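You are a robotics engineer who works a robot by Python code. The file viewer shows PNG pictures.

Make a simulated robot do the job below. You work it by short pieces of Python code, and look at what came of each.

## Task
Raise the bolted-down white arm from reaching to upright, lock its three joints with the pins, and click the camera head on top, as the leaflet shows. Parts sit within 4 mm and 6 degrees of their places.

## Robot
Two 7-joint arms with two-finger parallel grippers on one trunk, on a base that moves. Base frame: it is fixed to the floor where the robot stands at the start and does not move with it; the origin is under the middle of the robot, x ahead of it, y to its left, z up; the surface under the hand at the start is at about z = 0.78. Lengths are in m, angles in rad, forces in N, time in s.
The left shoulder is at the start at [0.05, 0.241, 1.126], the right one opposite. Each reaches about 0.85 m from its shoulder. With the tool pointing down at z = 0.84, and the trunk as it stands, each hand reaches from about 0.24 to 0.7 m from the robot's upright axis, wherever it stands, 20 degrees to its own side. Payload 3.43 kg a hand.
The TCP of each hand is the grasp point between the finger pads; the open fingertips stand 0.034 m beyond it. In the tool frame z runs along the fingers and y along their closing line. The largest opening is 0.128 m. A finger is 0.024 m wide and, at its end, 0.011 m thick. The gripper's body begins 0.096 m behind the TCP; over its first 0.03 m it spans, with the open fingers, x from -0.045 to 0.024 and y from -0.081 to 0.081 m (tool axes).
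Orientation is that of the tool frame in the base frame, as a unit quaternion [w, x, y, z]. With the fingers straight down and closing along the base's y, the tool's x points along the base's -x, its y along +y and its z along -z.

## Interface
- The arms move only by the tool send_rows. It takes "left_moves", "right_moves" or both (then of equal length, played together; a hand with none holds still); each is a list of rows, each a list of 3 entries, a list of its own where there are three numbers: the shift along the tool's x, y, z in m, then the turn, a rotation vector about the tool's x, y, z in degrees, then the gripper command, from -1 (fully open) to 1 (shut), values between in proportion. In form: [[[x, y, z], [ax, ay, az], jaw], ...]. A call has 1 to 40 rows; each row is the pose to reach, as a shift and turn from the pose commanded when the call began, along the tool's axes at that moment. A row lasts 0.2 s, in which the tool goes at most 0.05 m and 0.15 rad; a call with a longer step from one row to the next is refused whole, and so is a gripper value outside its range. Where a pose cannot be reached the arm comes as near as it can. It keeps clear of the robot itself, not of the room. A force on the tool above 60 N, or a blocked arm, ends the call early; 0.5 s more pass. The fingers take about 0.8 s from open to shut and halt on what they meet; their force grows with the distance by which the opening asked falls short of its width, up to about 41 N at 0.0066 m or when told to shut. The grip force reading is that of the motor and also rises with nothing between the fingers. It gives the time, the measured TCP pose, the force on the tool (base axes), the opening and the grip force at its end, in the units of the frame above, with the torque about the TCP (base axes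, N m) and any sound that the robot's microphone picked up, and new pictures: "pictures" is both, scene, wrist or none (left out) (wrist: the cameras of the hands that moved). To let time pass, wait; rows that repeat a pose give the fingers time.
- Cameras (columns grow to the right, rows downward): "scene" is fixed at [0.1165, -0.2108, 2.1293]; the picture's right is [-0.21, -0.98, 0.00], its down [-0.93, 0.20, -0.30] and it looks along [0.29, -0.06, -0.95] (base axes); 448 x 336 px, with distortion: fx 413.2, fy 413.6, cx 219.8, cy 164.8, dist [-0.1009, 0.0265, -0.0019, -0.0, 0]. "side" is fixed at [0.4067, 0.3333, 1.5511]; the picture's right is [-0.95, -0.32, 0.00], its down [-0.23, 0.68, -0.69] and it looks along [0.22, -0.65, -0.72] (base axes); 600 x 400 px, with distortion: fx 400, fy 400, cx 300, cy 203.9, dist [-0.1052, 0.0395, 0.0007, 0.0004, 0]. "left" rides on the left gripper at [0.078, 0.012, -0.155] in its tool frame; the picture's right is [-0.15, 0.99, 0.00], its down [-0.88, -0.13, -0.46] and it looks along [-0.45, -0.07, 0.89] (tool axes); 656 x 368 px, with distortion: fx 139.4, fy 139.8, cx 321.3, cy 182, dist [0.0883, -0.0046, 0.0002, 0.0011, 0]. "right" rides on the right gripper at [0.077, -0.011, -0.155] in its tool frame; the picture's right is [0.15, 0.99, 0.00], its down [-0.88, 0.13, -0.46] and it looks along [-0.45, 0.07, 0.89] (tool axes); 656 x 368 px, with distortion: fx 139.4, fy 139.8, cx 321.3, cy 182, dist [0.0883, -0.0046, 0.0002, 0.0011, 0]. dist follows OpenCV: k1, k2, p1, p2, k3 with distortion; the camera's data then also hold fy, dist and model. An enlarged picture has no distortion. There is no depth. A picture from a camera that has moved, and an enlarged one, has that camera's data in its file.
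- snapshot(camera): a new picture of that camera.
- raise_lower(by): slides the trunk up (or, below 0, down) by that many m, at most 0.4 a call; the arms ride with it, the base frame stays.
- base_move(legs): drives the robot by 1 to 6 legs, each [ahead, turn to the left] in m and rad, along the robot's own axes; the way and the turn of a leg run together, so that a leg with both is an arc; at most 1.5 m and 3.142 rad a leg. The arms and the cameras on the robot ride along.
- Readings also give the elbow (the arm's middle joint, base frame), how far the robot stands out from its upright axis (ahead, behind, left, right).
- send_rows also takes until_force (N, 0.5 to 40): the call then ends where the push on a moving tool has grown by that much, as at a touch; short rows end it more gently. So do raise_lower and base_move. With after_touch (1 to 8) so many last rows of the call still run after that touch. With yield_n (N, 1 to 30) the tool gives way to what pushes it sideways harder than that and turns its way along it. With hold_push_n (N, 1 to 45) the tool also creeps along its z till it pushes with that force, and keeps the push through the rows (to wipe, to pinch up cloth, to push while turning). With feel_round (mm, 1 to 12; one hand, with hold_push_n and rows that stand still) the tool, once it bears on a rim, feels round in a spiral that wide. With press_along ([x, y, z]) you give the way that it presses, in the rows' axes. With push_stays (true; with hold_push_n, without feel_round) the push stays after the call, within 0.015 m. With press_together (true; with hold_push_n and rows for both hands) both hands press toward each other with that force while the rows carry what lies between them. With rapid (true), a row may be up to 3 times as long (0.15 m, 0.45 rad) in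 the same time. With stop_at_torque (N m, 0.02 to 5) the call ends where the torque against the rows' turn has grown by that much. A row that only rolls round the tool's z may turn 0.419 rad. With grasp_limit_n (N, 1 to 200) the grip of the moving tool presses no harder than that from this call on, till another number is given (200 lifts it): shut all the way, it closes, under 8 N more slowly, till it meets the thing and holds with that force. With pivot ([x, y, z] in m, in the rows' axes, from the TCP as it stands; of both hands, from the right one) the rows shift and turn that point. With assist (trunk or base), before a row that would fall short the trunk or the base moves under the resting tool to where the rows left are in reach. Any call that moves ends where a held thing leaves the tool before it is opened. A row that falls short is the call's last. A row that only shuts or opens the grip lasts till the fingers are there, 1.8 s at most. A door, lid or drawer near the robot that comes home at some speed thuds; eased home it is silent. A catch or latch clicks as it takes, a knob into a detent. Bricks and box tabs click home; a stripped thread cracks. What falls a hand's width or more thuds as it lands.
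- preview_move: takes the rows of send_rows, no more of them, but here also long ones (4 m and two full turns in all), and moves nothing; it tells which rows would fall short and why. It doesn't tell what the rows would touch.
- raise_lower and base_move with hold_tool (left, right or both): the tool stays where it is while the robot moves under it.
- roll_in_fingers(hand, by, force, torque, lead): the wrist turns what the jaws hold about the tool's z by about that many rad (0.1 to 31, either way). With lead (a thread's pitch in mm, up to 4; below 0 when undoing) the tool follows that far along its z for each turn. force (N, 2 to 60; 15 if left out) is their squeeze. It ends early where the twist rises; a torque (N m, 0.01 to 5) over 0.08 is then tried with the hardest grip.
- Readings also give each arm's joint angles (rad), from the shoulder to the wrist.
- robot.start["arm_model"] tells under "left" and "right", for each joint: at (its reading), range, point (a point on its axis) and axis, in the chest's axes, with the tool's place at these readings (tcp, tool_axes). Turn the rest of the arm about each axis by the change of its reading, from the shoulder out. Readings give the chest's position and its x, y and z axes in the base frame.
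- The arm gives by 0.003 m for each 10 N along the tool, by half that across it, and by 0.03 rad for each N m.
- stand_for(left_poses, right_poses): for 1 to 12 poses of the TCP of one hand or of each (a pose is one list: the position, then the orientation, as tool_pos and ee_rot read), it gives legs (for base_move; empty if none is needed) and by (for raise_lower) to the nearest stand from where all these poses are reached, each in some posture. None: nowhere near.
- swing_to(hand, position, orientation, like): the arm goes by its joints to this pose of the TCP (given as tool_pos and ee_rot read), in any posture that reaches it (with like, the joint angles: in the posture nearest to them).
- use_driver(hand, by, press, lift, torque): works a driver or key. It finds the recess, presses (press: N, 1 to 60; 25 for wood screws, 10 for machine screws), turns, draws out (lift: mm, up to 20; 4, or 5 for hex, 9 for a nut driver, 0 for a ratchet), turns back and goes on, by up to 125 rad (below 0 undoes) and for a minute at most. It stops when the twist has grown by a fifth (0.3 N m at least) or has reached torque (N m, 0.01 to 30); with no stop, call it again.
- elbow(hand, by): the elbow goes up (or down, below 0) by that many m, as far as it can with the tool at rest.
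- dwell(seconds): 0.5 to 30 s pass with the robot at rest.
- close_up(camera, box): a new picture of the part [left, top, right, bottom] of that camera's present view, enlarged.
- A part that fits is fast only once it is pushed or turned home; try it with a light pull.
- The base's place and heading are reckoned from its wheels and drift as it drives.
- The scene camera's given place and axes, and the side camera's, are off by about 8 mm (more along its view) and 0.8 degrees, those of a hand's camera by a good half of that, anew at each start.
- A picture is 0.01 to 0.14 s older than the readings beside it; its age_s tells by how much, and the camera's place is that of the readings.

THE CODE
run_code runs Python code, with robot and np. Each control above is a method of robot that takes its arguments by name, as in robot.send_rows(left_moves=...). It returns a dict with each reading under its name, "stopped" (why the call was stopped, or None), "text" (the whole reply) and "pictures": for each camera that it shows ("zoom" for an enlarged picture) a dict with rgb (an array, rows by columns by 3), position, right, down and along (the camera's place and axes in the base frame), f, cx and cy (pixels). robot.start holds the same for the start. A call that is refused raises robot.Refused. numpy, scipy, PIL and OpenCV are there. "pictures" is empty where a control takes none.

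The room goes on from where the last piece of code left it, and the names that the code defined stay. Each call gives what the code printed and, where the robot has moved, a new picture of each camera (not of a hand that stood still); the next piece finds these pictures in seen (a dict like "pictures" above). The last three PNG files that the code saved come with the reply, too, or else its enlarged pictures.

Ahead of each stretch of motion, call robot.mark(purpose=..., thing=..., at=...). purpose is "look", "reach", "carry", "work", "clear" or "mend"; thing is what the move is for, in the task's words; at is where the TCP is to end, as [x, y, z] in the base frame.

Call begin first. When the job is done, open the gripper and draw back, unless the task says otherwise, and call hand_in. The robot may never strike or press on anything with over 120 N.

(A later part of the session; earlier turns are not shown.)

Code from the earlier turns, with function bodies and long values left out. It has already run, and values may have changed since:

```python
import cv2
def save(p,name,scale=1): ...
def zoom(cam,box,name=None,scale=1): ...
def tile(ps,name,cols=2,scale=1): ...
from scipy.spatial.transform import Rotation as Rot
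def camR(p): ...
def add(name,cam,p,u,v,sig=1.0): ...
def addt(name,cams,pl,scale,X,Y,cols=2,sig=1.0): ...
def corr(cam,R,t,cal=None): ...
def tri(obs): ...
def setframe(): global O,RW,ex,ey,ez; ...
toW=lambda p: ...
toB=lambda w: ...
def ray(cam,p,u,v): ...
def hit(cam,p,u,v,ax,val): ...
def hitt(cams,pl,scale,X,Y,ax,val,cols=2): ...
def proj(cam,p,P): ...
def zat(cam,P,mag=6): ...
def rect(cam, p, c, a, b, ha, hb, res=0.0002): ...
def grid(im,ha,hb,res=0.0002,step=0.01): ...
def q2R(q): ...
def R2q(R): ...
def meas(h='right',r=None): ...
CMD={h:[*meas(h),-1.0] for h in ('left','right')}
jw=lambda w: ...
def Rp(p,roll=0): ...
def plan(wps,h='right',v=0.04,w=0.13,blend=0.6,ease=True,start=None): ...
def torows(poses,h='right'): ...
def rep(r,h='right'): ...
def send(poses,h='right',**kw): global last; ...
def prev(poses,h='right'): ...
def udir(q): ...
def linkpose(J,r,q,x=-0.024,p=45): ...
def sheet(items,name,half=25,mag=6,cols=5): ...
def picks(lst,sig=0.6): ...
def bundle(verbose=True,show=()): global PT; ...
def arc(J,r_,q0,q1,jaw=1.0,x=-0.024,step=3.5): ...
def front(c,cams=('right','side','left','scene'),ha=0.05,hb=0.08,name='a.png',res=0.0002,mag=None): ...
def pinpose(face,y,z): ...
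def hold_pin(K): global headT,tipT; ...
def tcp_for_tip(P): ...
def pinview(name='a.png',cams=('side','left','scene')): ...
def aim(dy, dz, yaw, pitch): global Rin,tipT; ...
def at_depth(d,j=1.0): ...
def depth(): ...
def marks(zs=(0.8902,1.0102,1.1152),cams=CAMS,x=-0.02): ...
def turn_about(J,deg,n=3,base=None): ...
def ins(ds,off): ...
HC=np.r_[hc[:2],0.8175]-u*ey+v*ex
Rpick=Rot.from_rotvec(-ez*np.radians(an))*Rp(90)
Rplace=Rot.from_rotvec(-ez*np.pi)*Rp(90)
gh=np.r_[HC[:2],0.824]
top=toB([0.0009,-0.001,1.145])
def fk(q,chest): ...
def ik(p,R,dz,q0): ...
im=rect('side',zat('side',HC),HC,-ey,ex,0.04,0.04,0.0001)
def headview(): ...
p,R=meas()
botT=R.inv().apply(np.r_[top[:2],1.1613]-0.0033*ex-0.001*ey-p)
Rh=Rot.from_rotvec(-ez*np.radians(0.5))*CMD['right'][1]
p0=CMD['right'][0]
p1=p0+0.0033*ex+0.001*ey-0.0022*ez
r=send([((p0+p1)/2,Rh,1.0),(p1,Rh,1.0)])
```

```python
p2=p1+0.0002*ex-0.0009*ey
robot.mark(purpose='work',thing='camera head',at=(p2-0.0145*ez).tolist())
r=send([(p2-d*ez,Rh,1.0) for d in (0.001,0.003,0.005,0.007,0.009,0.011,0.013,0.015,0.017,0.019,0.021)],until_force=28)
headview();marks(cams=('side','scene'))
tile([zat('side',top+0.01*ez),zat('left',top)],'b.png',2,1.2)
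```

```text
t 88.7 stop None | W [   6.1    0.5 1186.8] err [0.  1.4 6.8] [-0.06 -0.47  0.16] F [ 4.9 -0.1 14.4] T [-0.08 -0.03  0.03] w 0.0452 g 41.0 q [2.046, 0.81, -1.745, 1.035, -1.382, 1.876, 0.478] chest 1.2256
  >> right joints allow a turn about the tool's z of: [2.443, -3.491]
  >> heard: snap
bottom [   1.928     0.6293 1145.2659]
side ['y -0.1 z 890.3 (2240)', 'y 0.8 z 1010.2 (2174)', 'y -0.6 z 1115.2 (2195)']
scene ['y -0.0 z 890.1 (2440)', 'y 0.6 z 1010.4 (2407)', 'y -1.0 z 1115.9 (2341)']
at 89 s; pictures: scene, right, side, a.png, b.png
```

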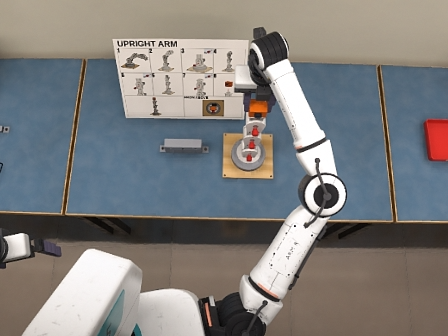

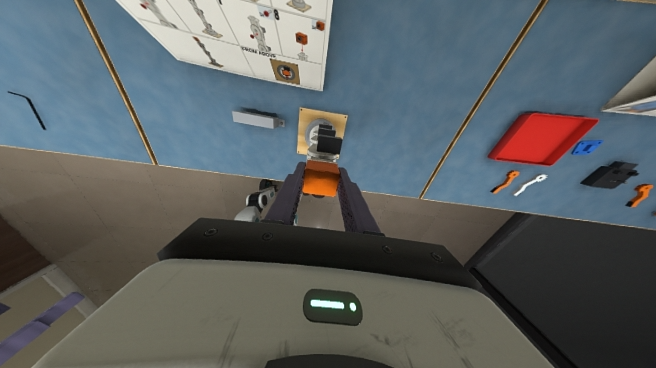

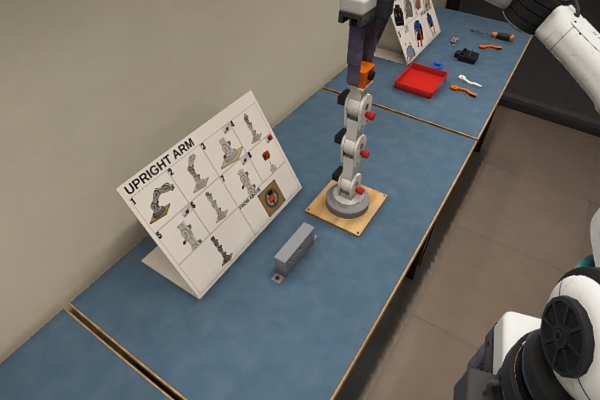

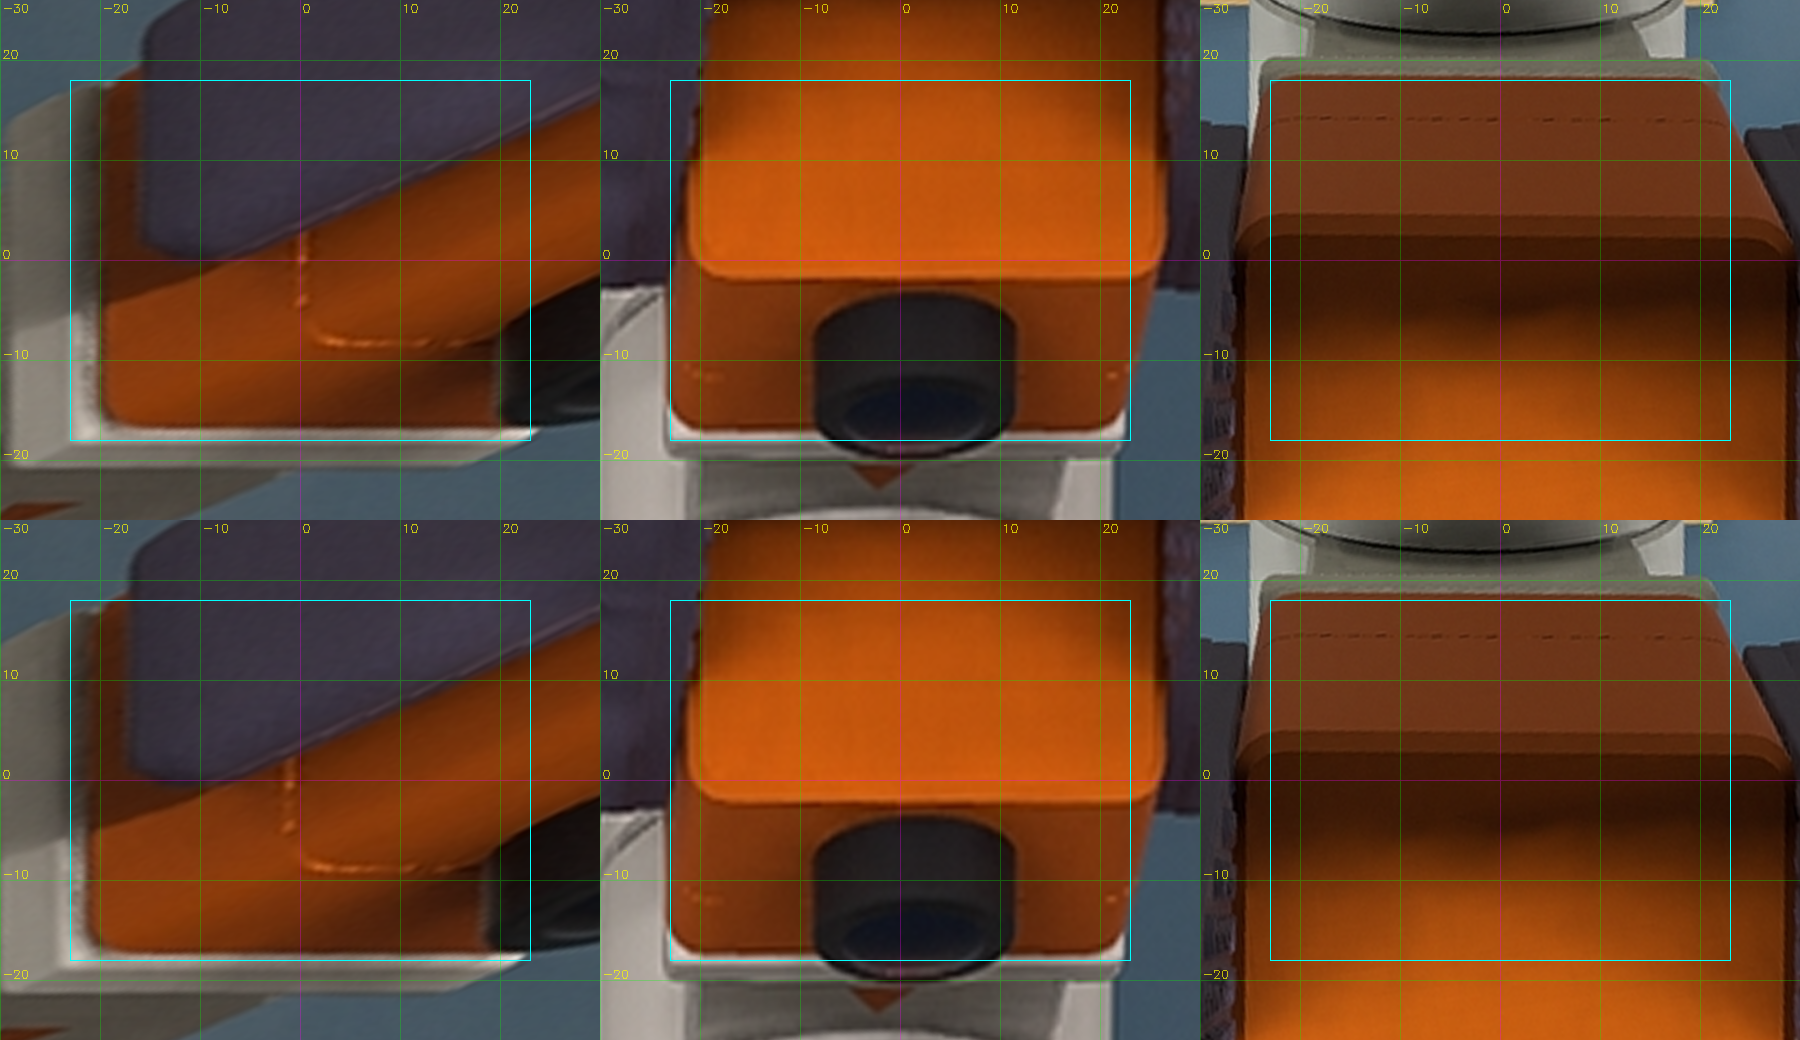

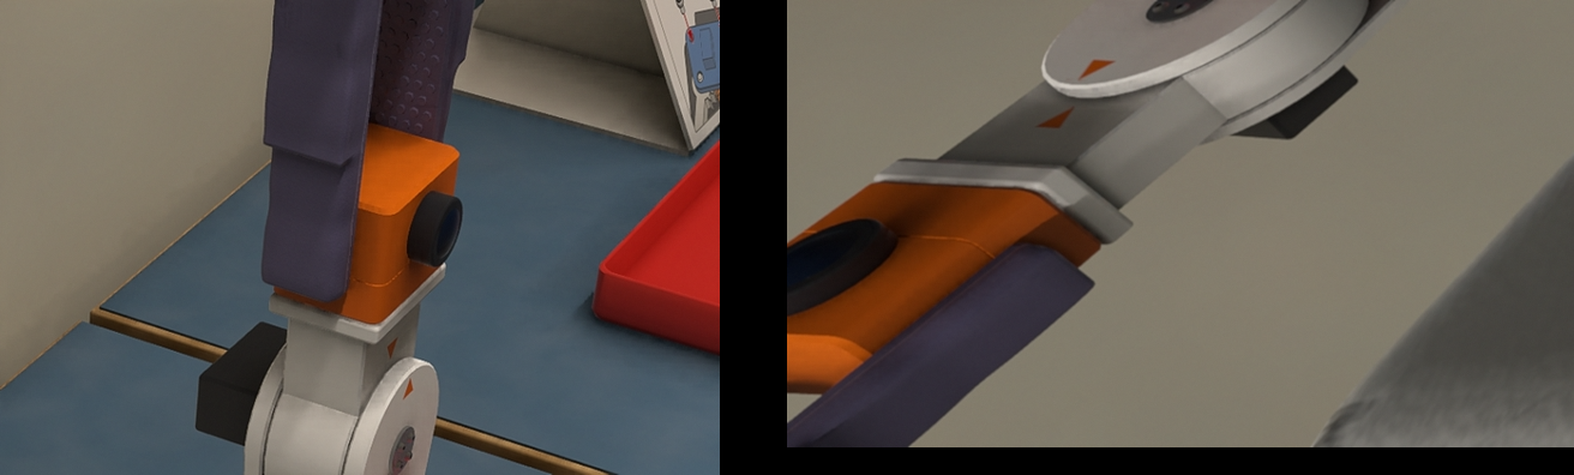

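```python
p3=p2+0.0008*ex+0.0003*ey
r=send([(p3-d*ez,Rh,1.0) for d in (0.0225,0.024)])
r=send([(p3-d*ez,Rh,1.0) for d in (0.018,0.014,0.0115,0.0115,0.0115)])
marks(cams=('side','scene'))
tile([zat('side',top+0.01*ez),zat('left',top)],'b.png',2,1.2)
```

```text
t 89.4 stop None | W [   6.1    0.9 1186.7] err [-0.8  1.5  9.7] [-0.39 -0.62  0.05] F [ 5.8 -2.1 22.3] T [-0.17  0.21  0.01] w 0.0452 g 40.7 q [2.044, 0.806, -1.745, 1.033, -1.384, 1.876, 0.478] chest 1.2253
  >> right joints allow a turn about the tool's z of: [2.443, -3.491]
t 90.5 stop None | W [   6.3    0.9 1186.7] err [-0.6  1.5 -2.8] [-0.21 -0.14  0.16] F [2.7 0.6 0.5] T [ 0.   -0.09 -0.03] w 0.0452 g 40.7 q [2.046, 0.805, -1.744, 1.031, -1.382, 1.885, 0.48] chest 1.2258
  >> right joints allow a turn about the tool's z of: [2.443, -3.491]
side ['y -0.1 z 890.3 (2242)', 'y 0.9 z 1010.2 (2170)', 'y -0.3 z 1115.2 (2213)']
scene ['y -0.0 z 890.1 (2465)', 'y 0.6 z 1010.4 (2411)', 'y -0.7 z 1115.9 (2373)']
at 91 s; pictures: scene, side, b.png
```

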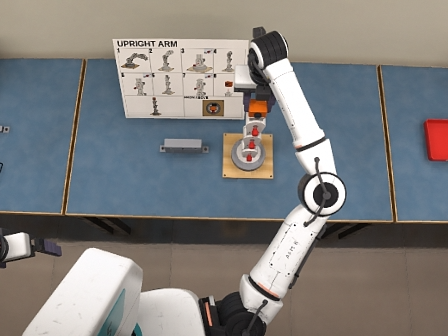

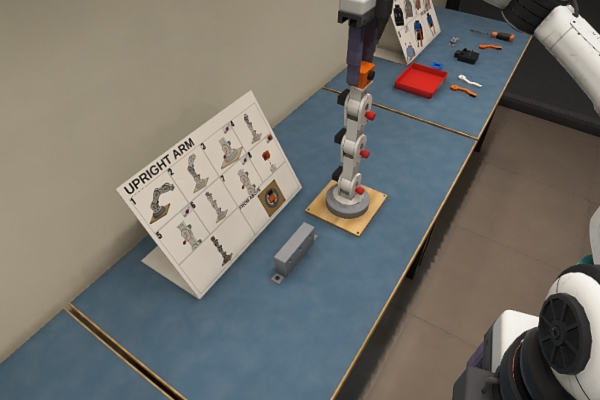

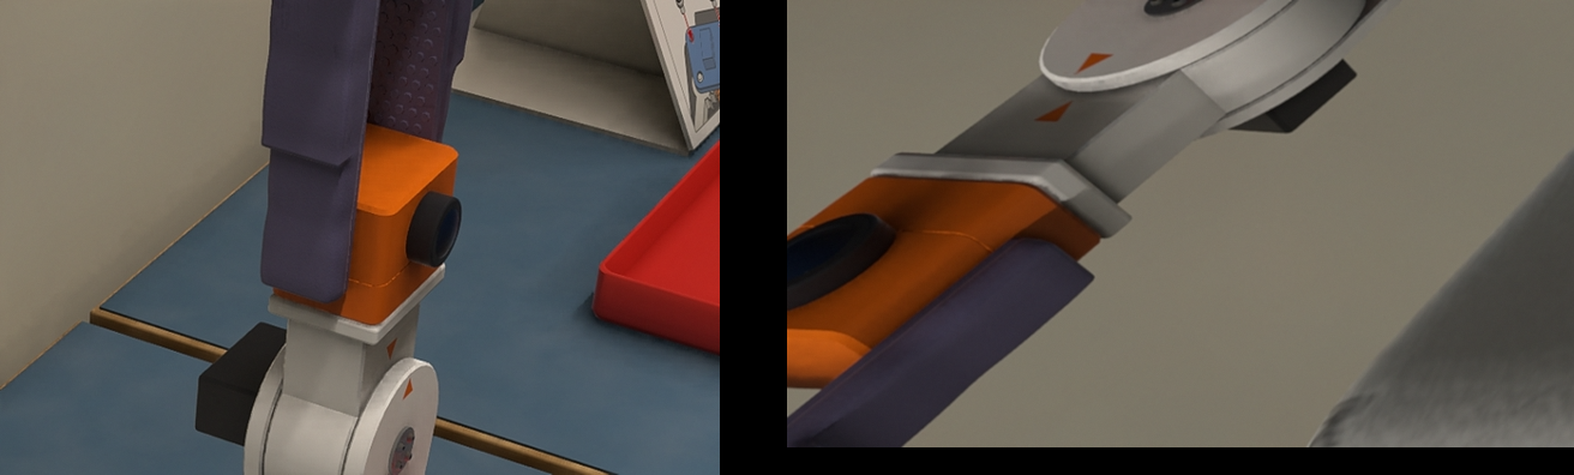

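```python
r=send([(p3-d*ez,Rh,1.0) for d in (0.009,0.009,0.009)])
tile([zat('side',top+0.01*ez),zat('left',top)],'b.png',2,1.2)
pr=p3-0.0142*ez+0.0008*ey
endp=toB([-0.15,0.0,1.21])
out=plan([(pr+0.03*ez-0.012*ex,Rh,jw(0.10),0.02),(pr+0.04*ez-0.06*ex,Rh,-1.0),(endp,Rh,-1.0)],start=(pr,Rh,jw(0.085)),blend=0.4)
prev(out)
```

```text
t 91.2 stop None | W [   6.5    0.7 1186.7] err [-0.3  1.3 -5.3] [-0.24  0.09  0.28] F [-1.6  0.5 -7.7] T [ 0.05 -0.04 -0.01] w 0.0452 g 41.0 q [2.046, 0.799, -1.744, 1.019, -1.381, 1.89, 0.473] chest 1.2257
  >> right joints allow a turn about the tool's z of: [2.443, -3.491]
every row is in reach
at 91 s; pictures: scene, side, b.png
```

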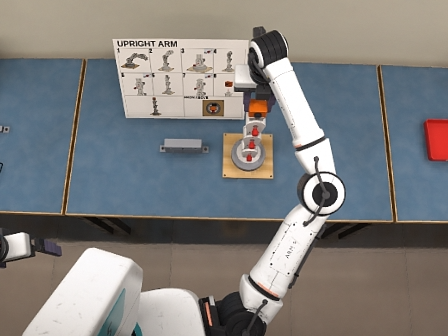

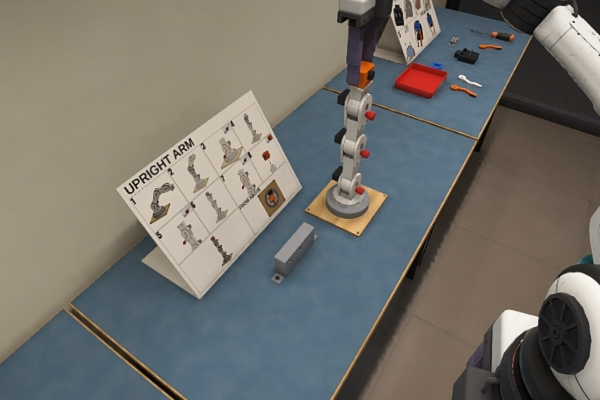

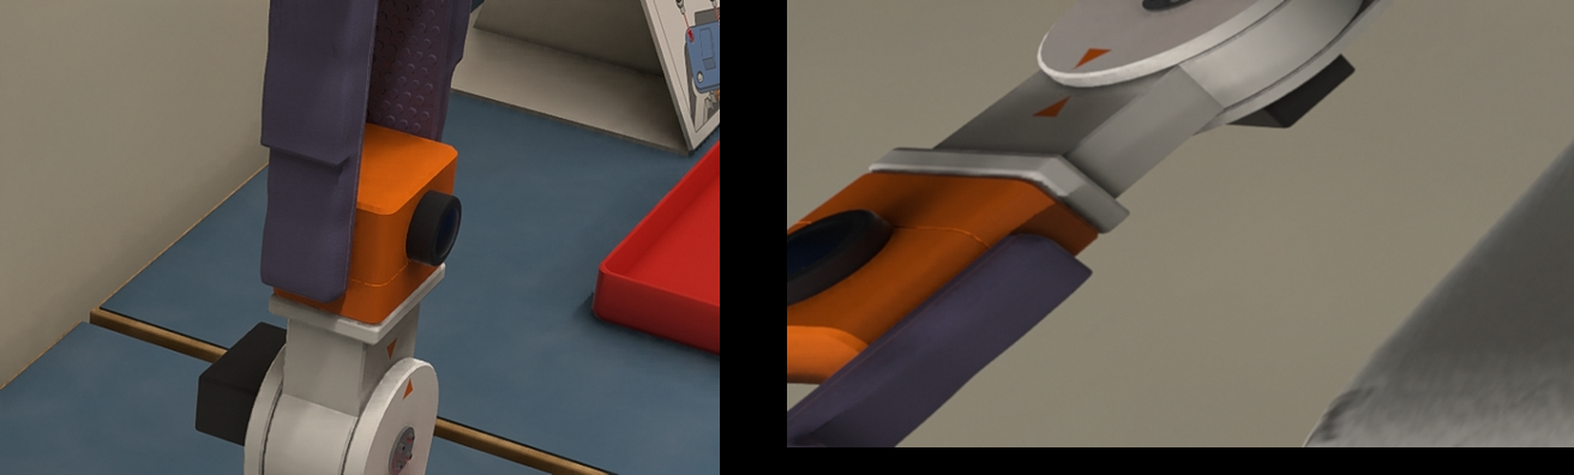

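```python
robot.mark(purpose='clear',thing='camera head',at=endp.tolist())
r=send([(pr,Rh,1.0),(pr,Rh,jw(0.085))]+out)
marks(cams=('side','scene'))
ims=[]
for y,z in ((0,0.8512),(0.0006,0.9712),(0,1.0762)):
    c0=toB([-0.02,y,z])
    for cam in ('side','scene'):
        zz=zat(cam,c0);d=c0-corr(cam,camR(zz),zz['position'])[1];b=np.cross(d,ex);b/=np.linalg.norm(b)
        ims.append(grid(rect(cam,zz,c0,ex,b,0.03,0.014,0.0001),0.03,0.014,0.0001))
tile(ims,'a.png',2)
tile([zoom('side',[290,50,420,245]),zoom('scene',[205,90,305,185])],'b.png',2,1.6)
```

```text
t 94.1 stop None | W [-152.3    0.2 1208.8] err [-2.3  0.2 -1.2] [-0.21 -0.14  0.16] F [0.5 0.  0.5] T [0.02 0.01 0.04] w 0.1281 g 0.0 q [2.412, 1.152, -1.897, 1.761, -1.154, 1.946, 0.885] chest 1.2244
  >> right joints allow a turn about the tool's z of: [2.094, -3.84]
side ['y -0.1 z 890.3 (2272)', 'y 0.9 z 1010.2 (2187)', 'y -0.4 z 1115.2 (2253)']
scene ['-', '-', '-']
at 94 s; pictures: scene, right, side, a.png, b.png
```

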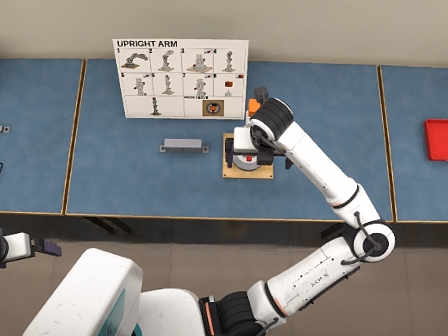

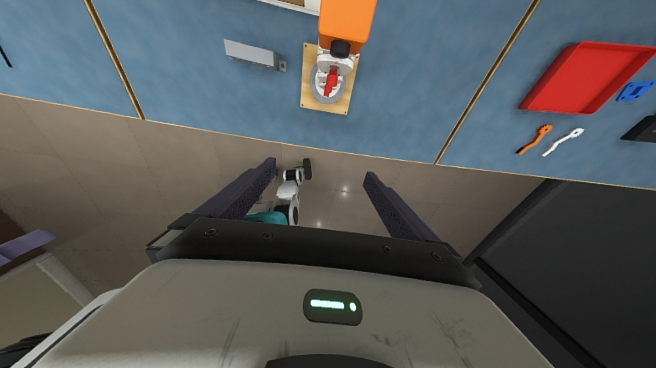

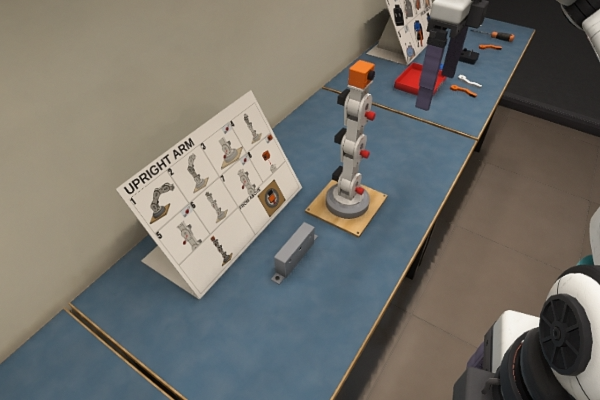

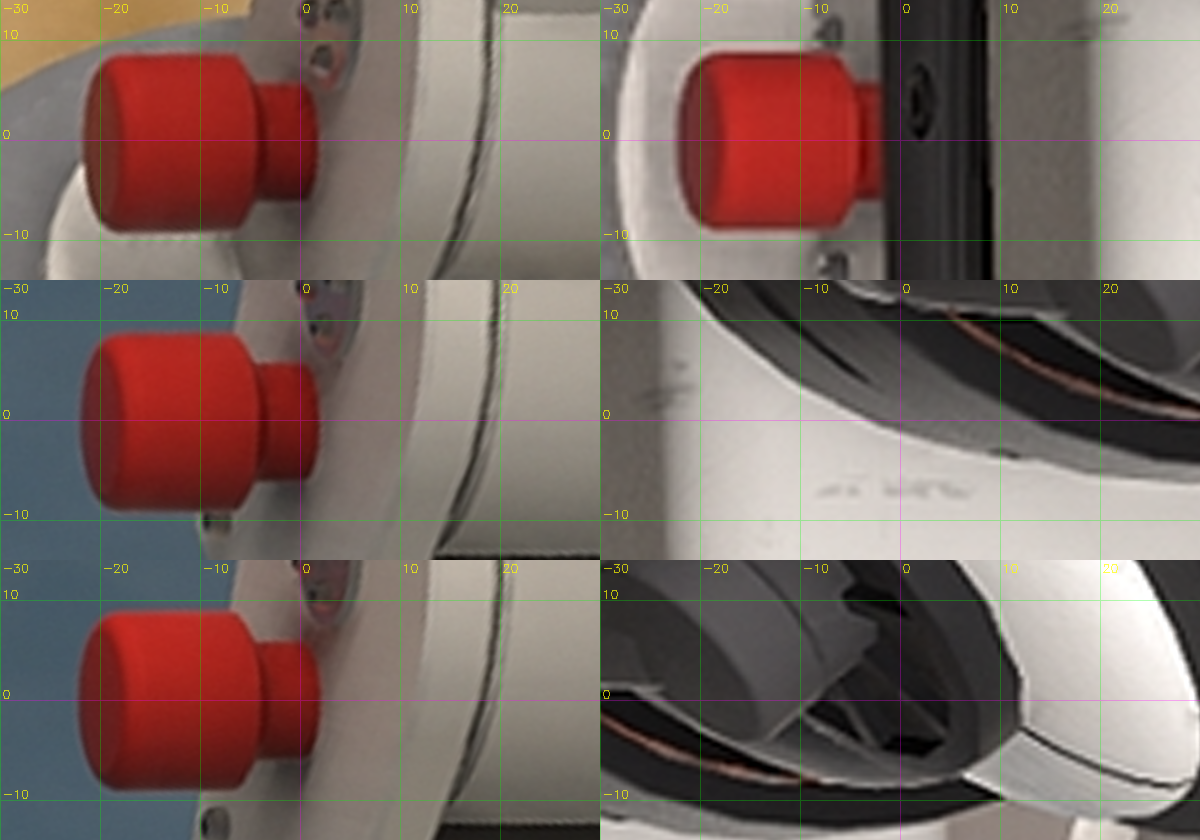

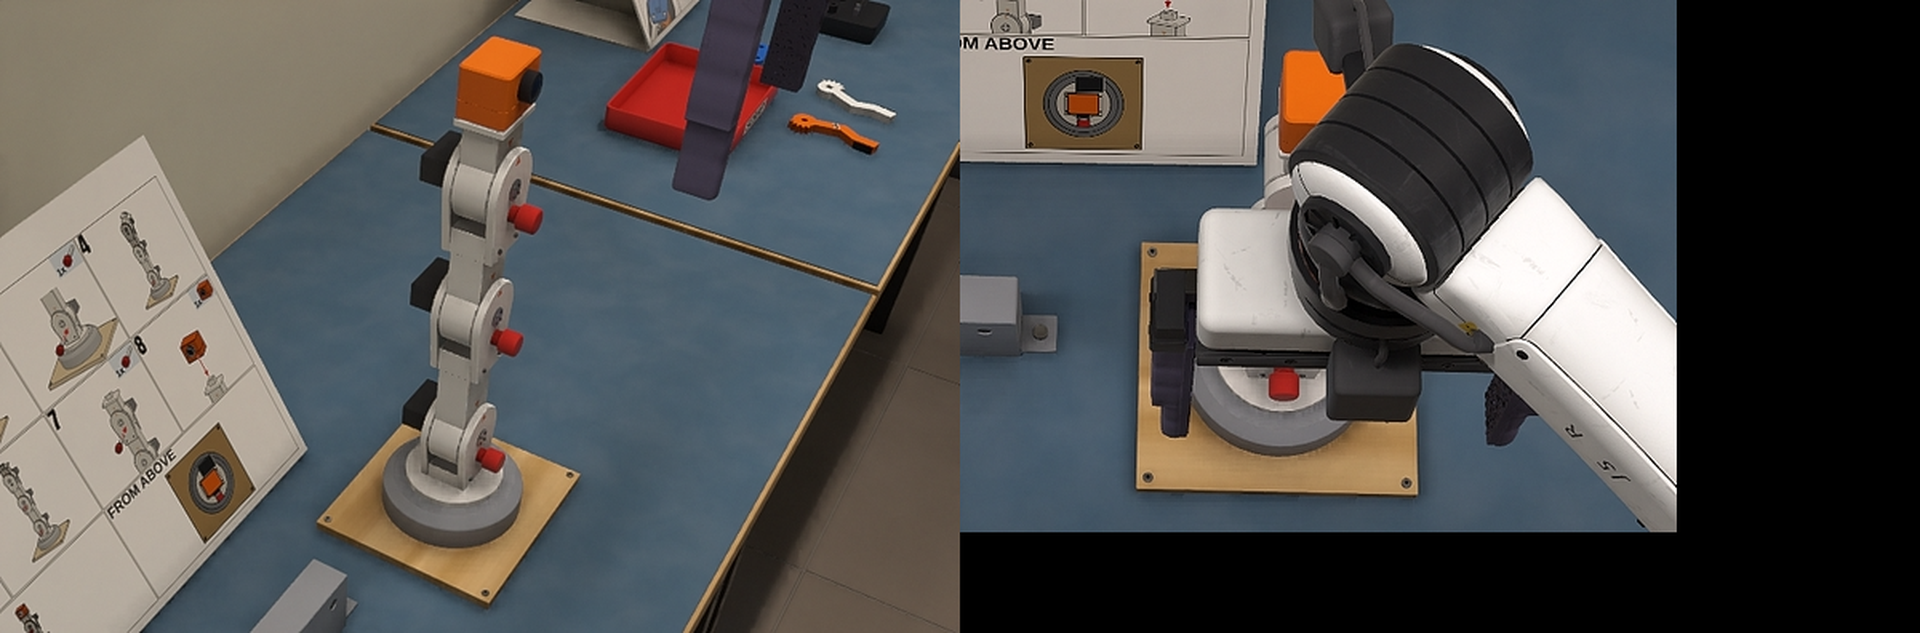

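Request:
hand_in()

```text
Handed in.
```

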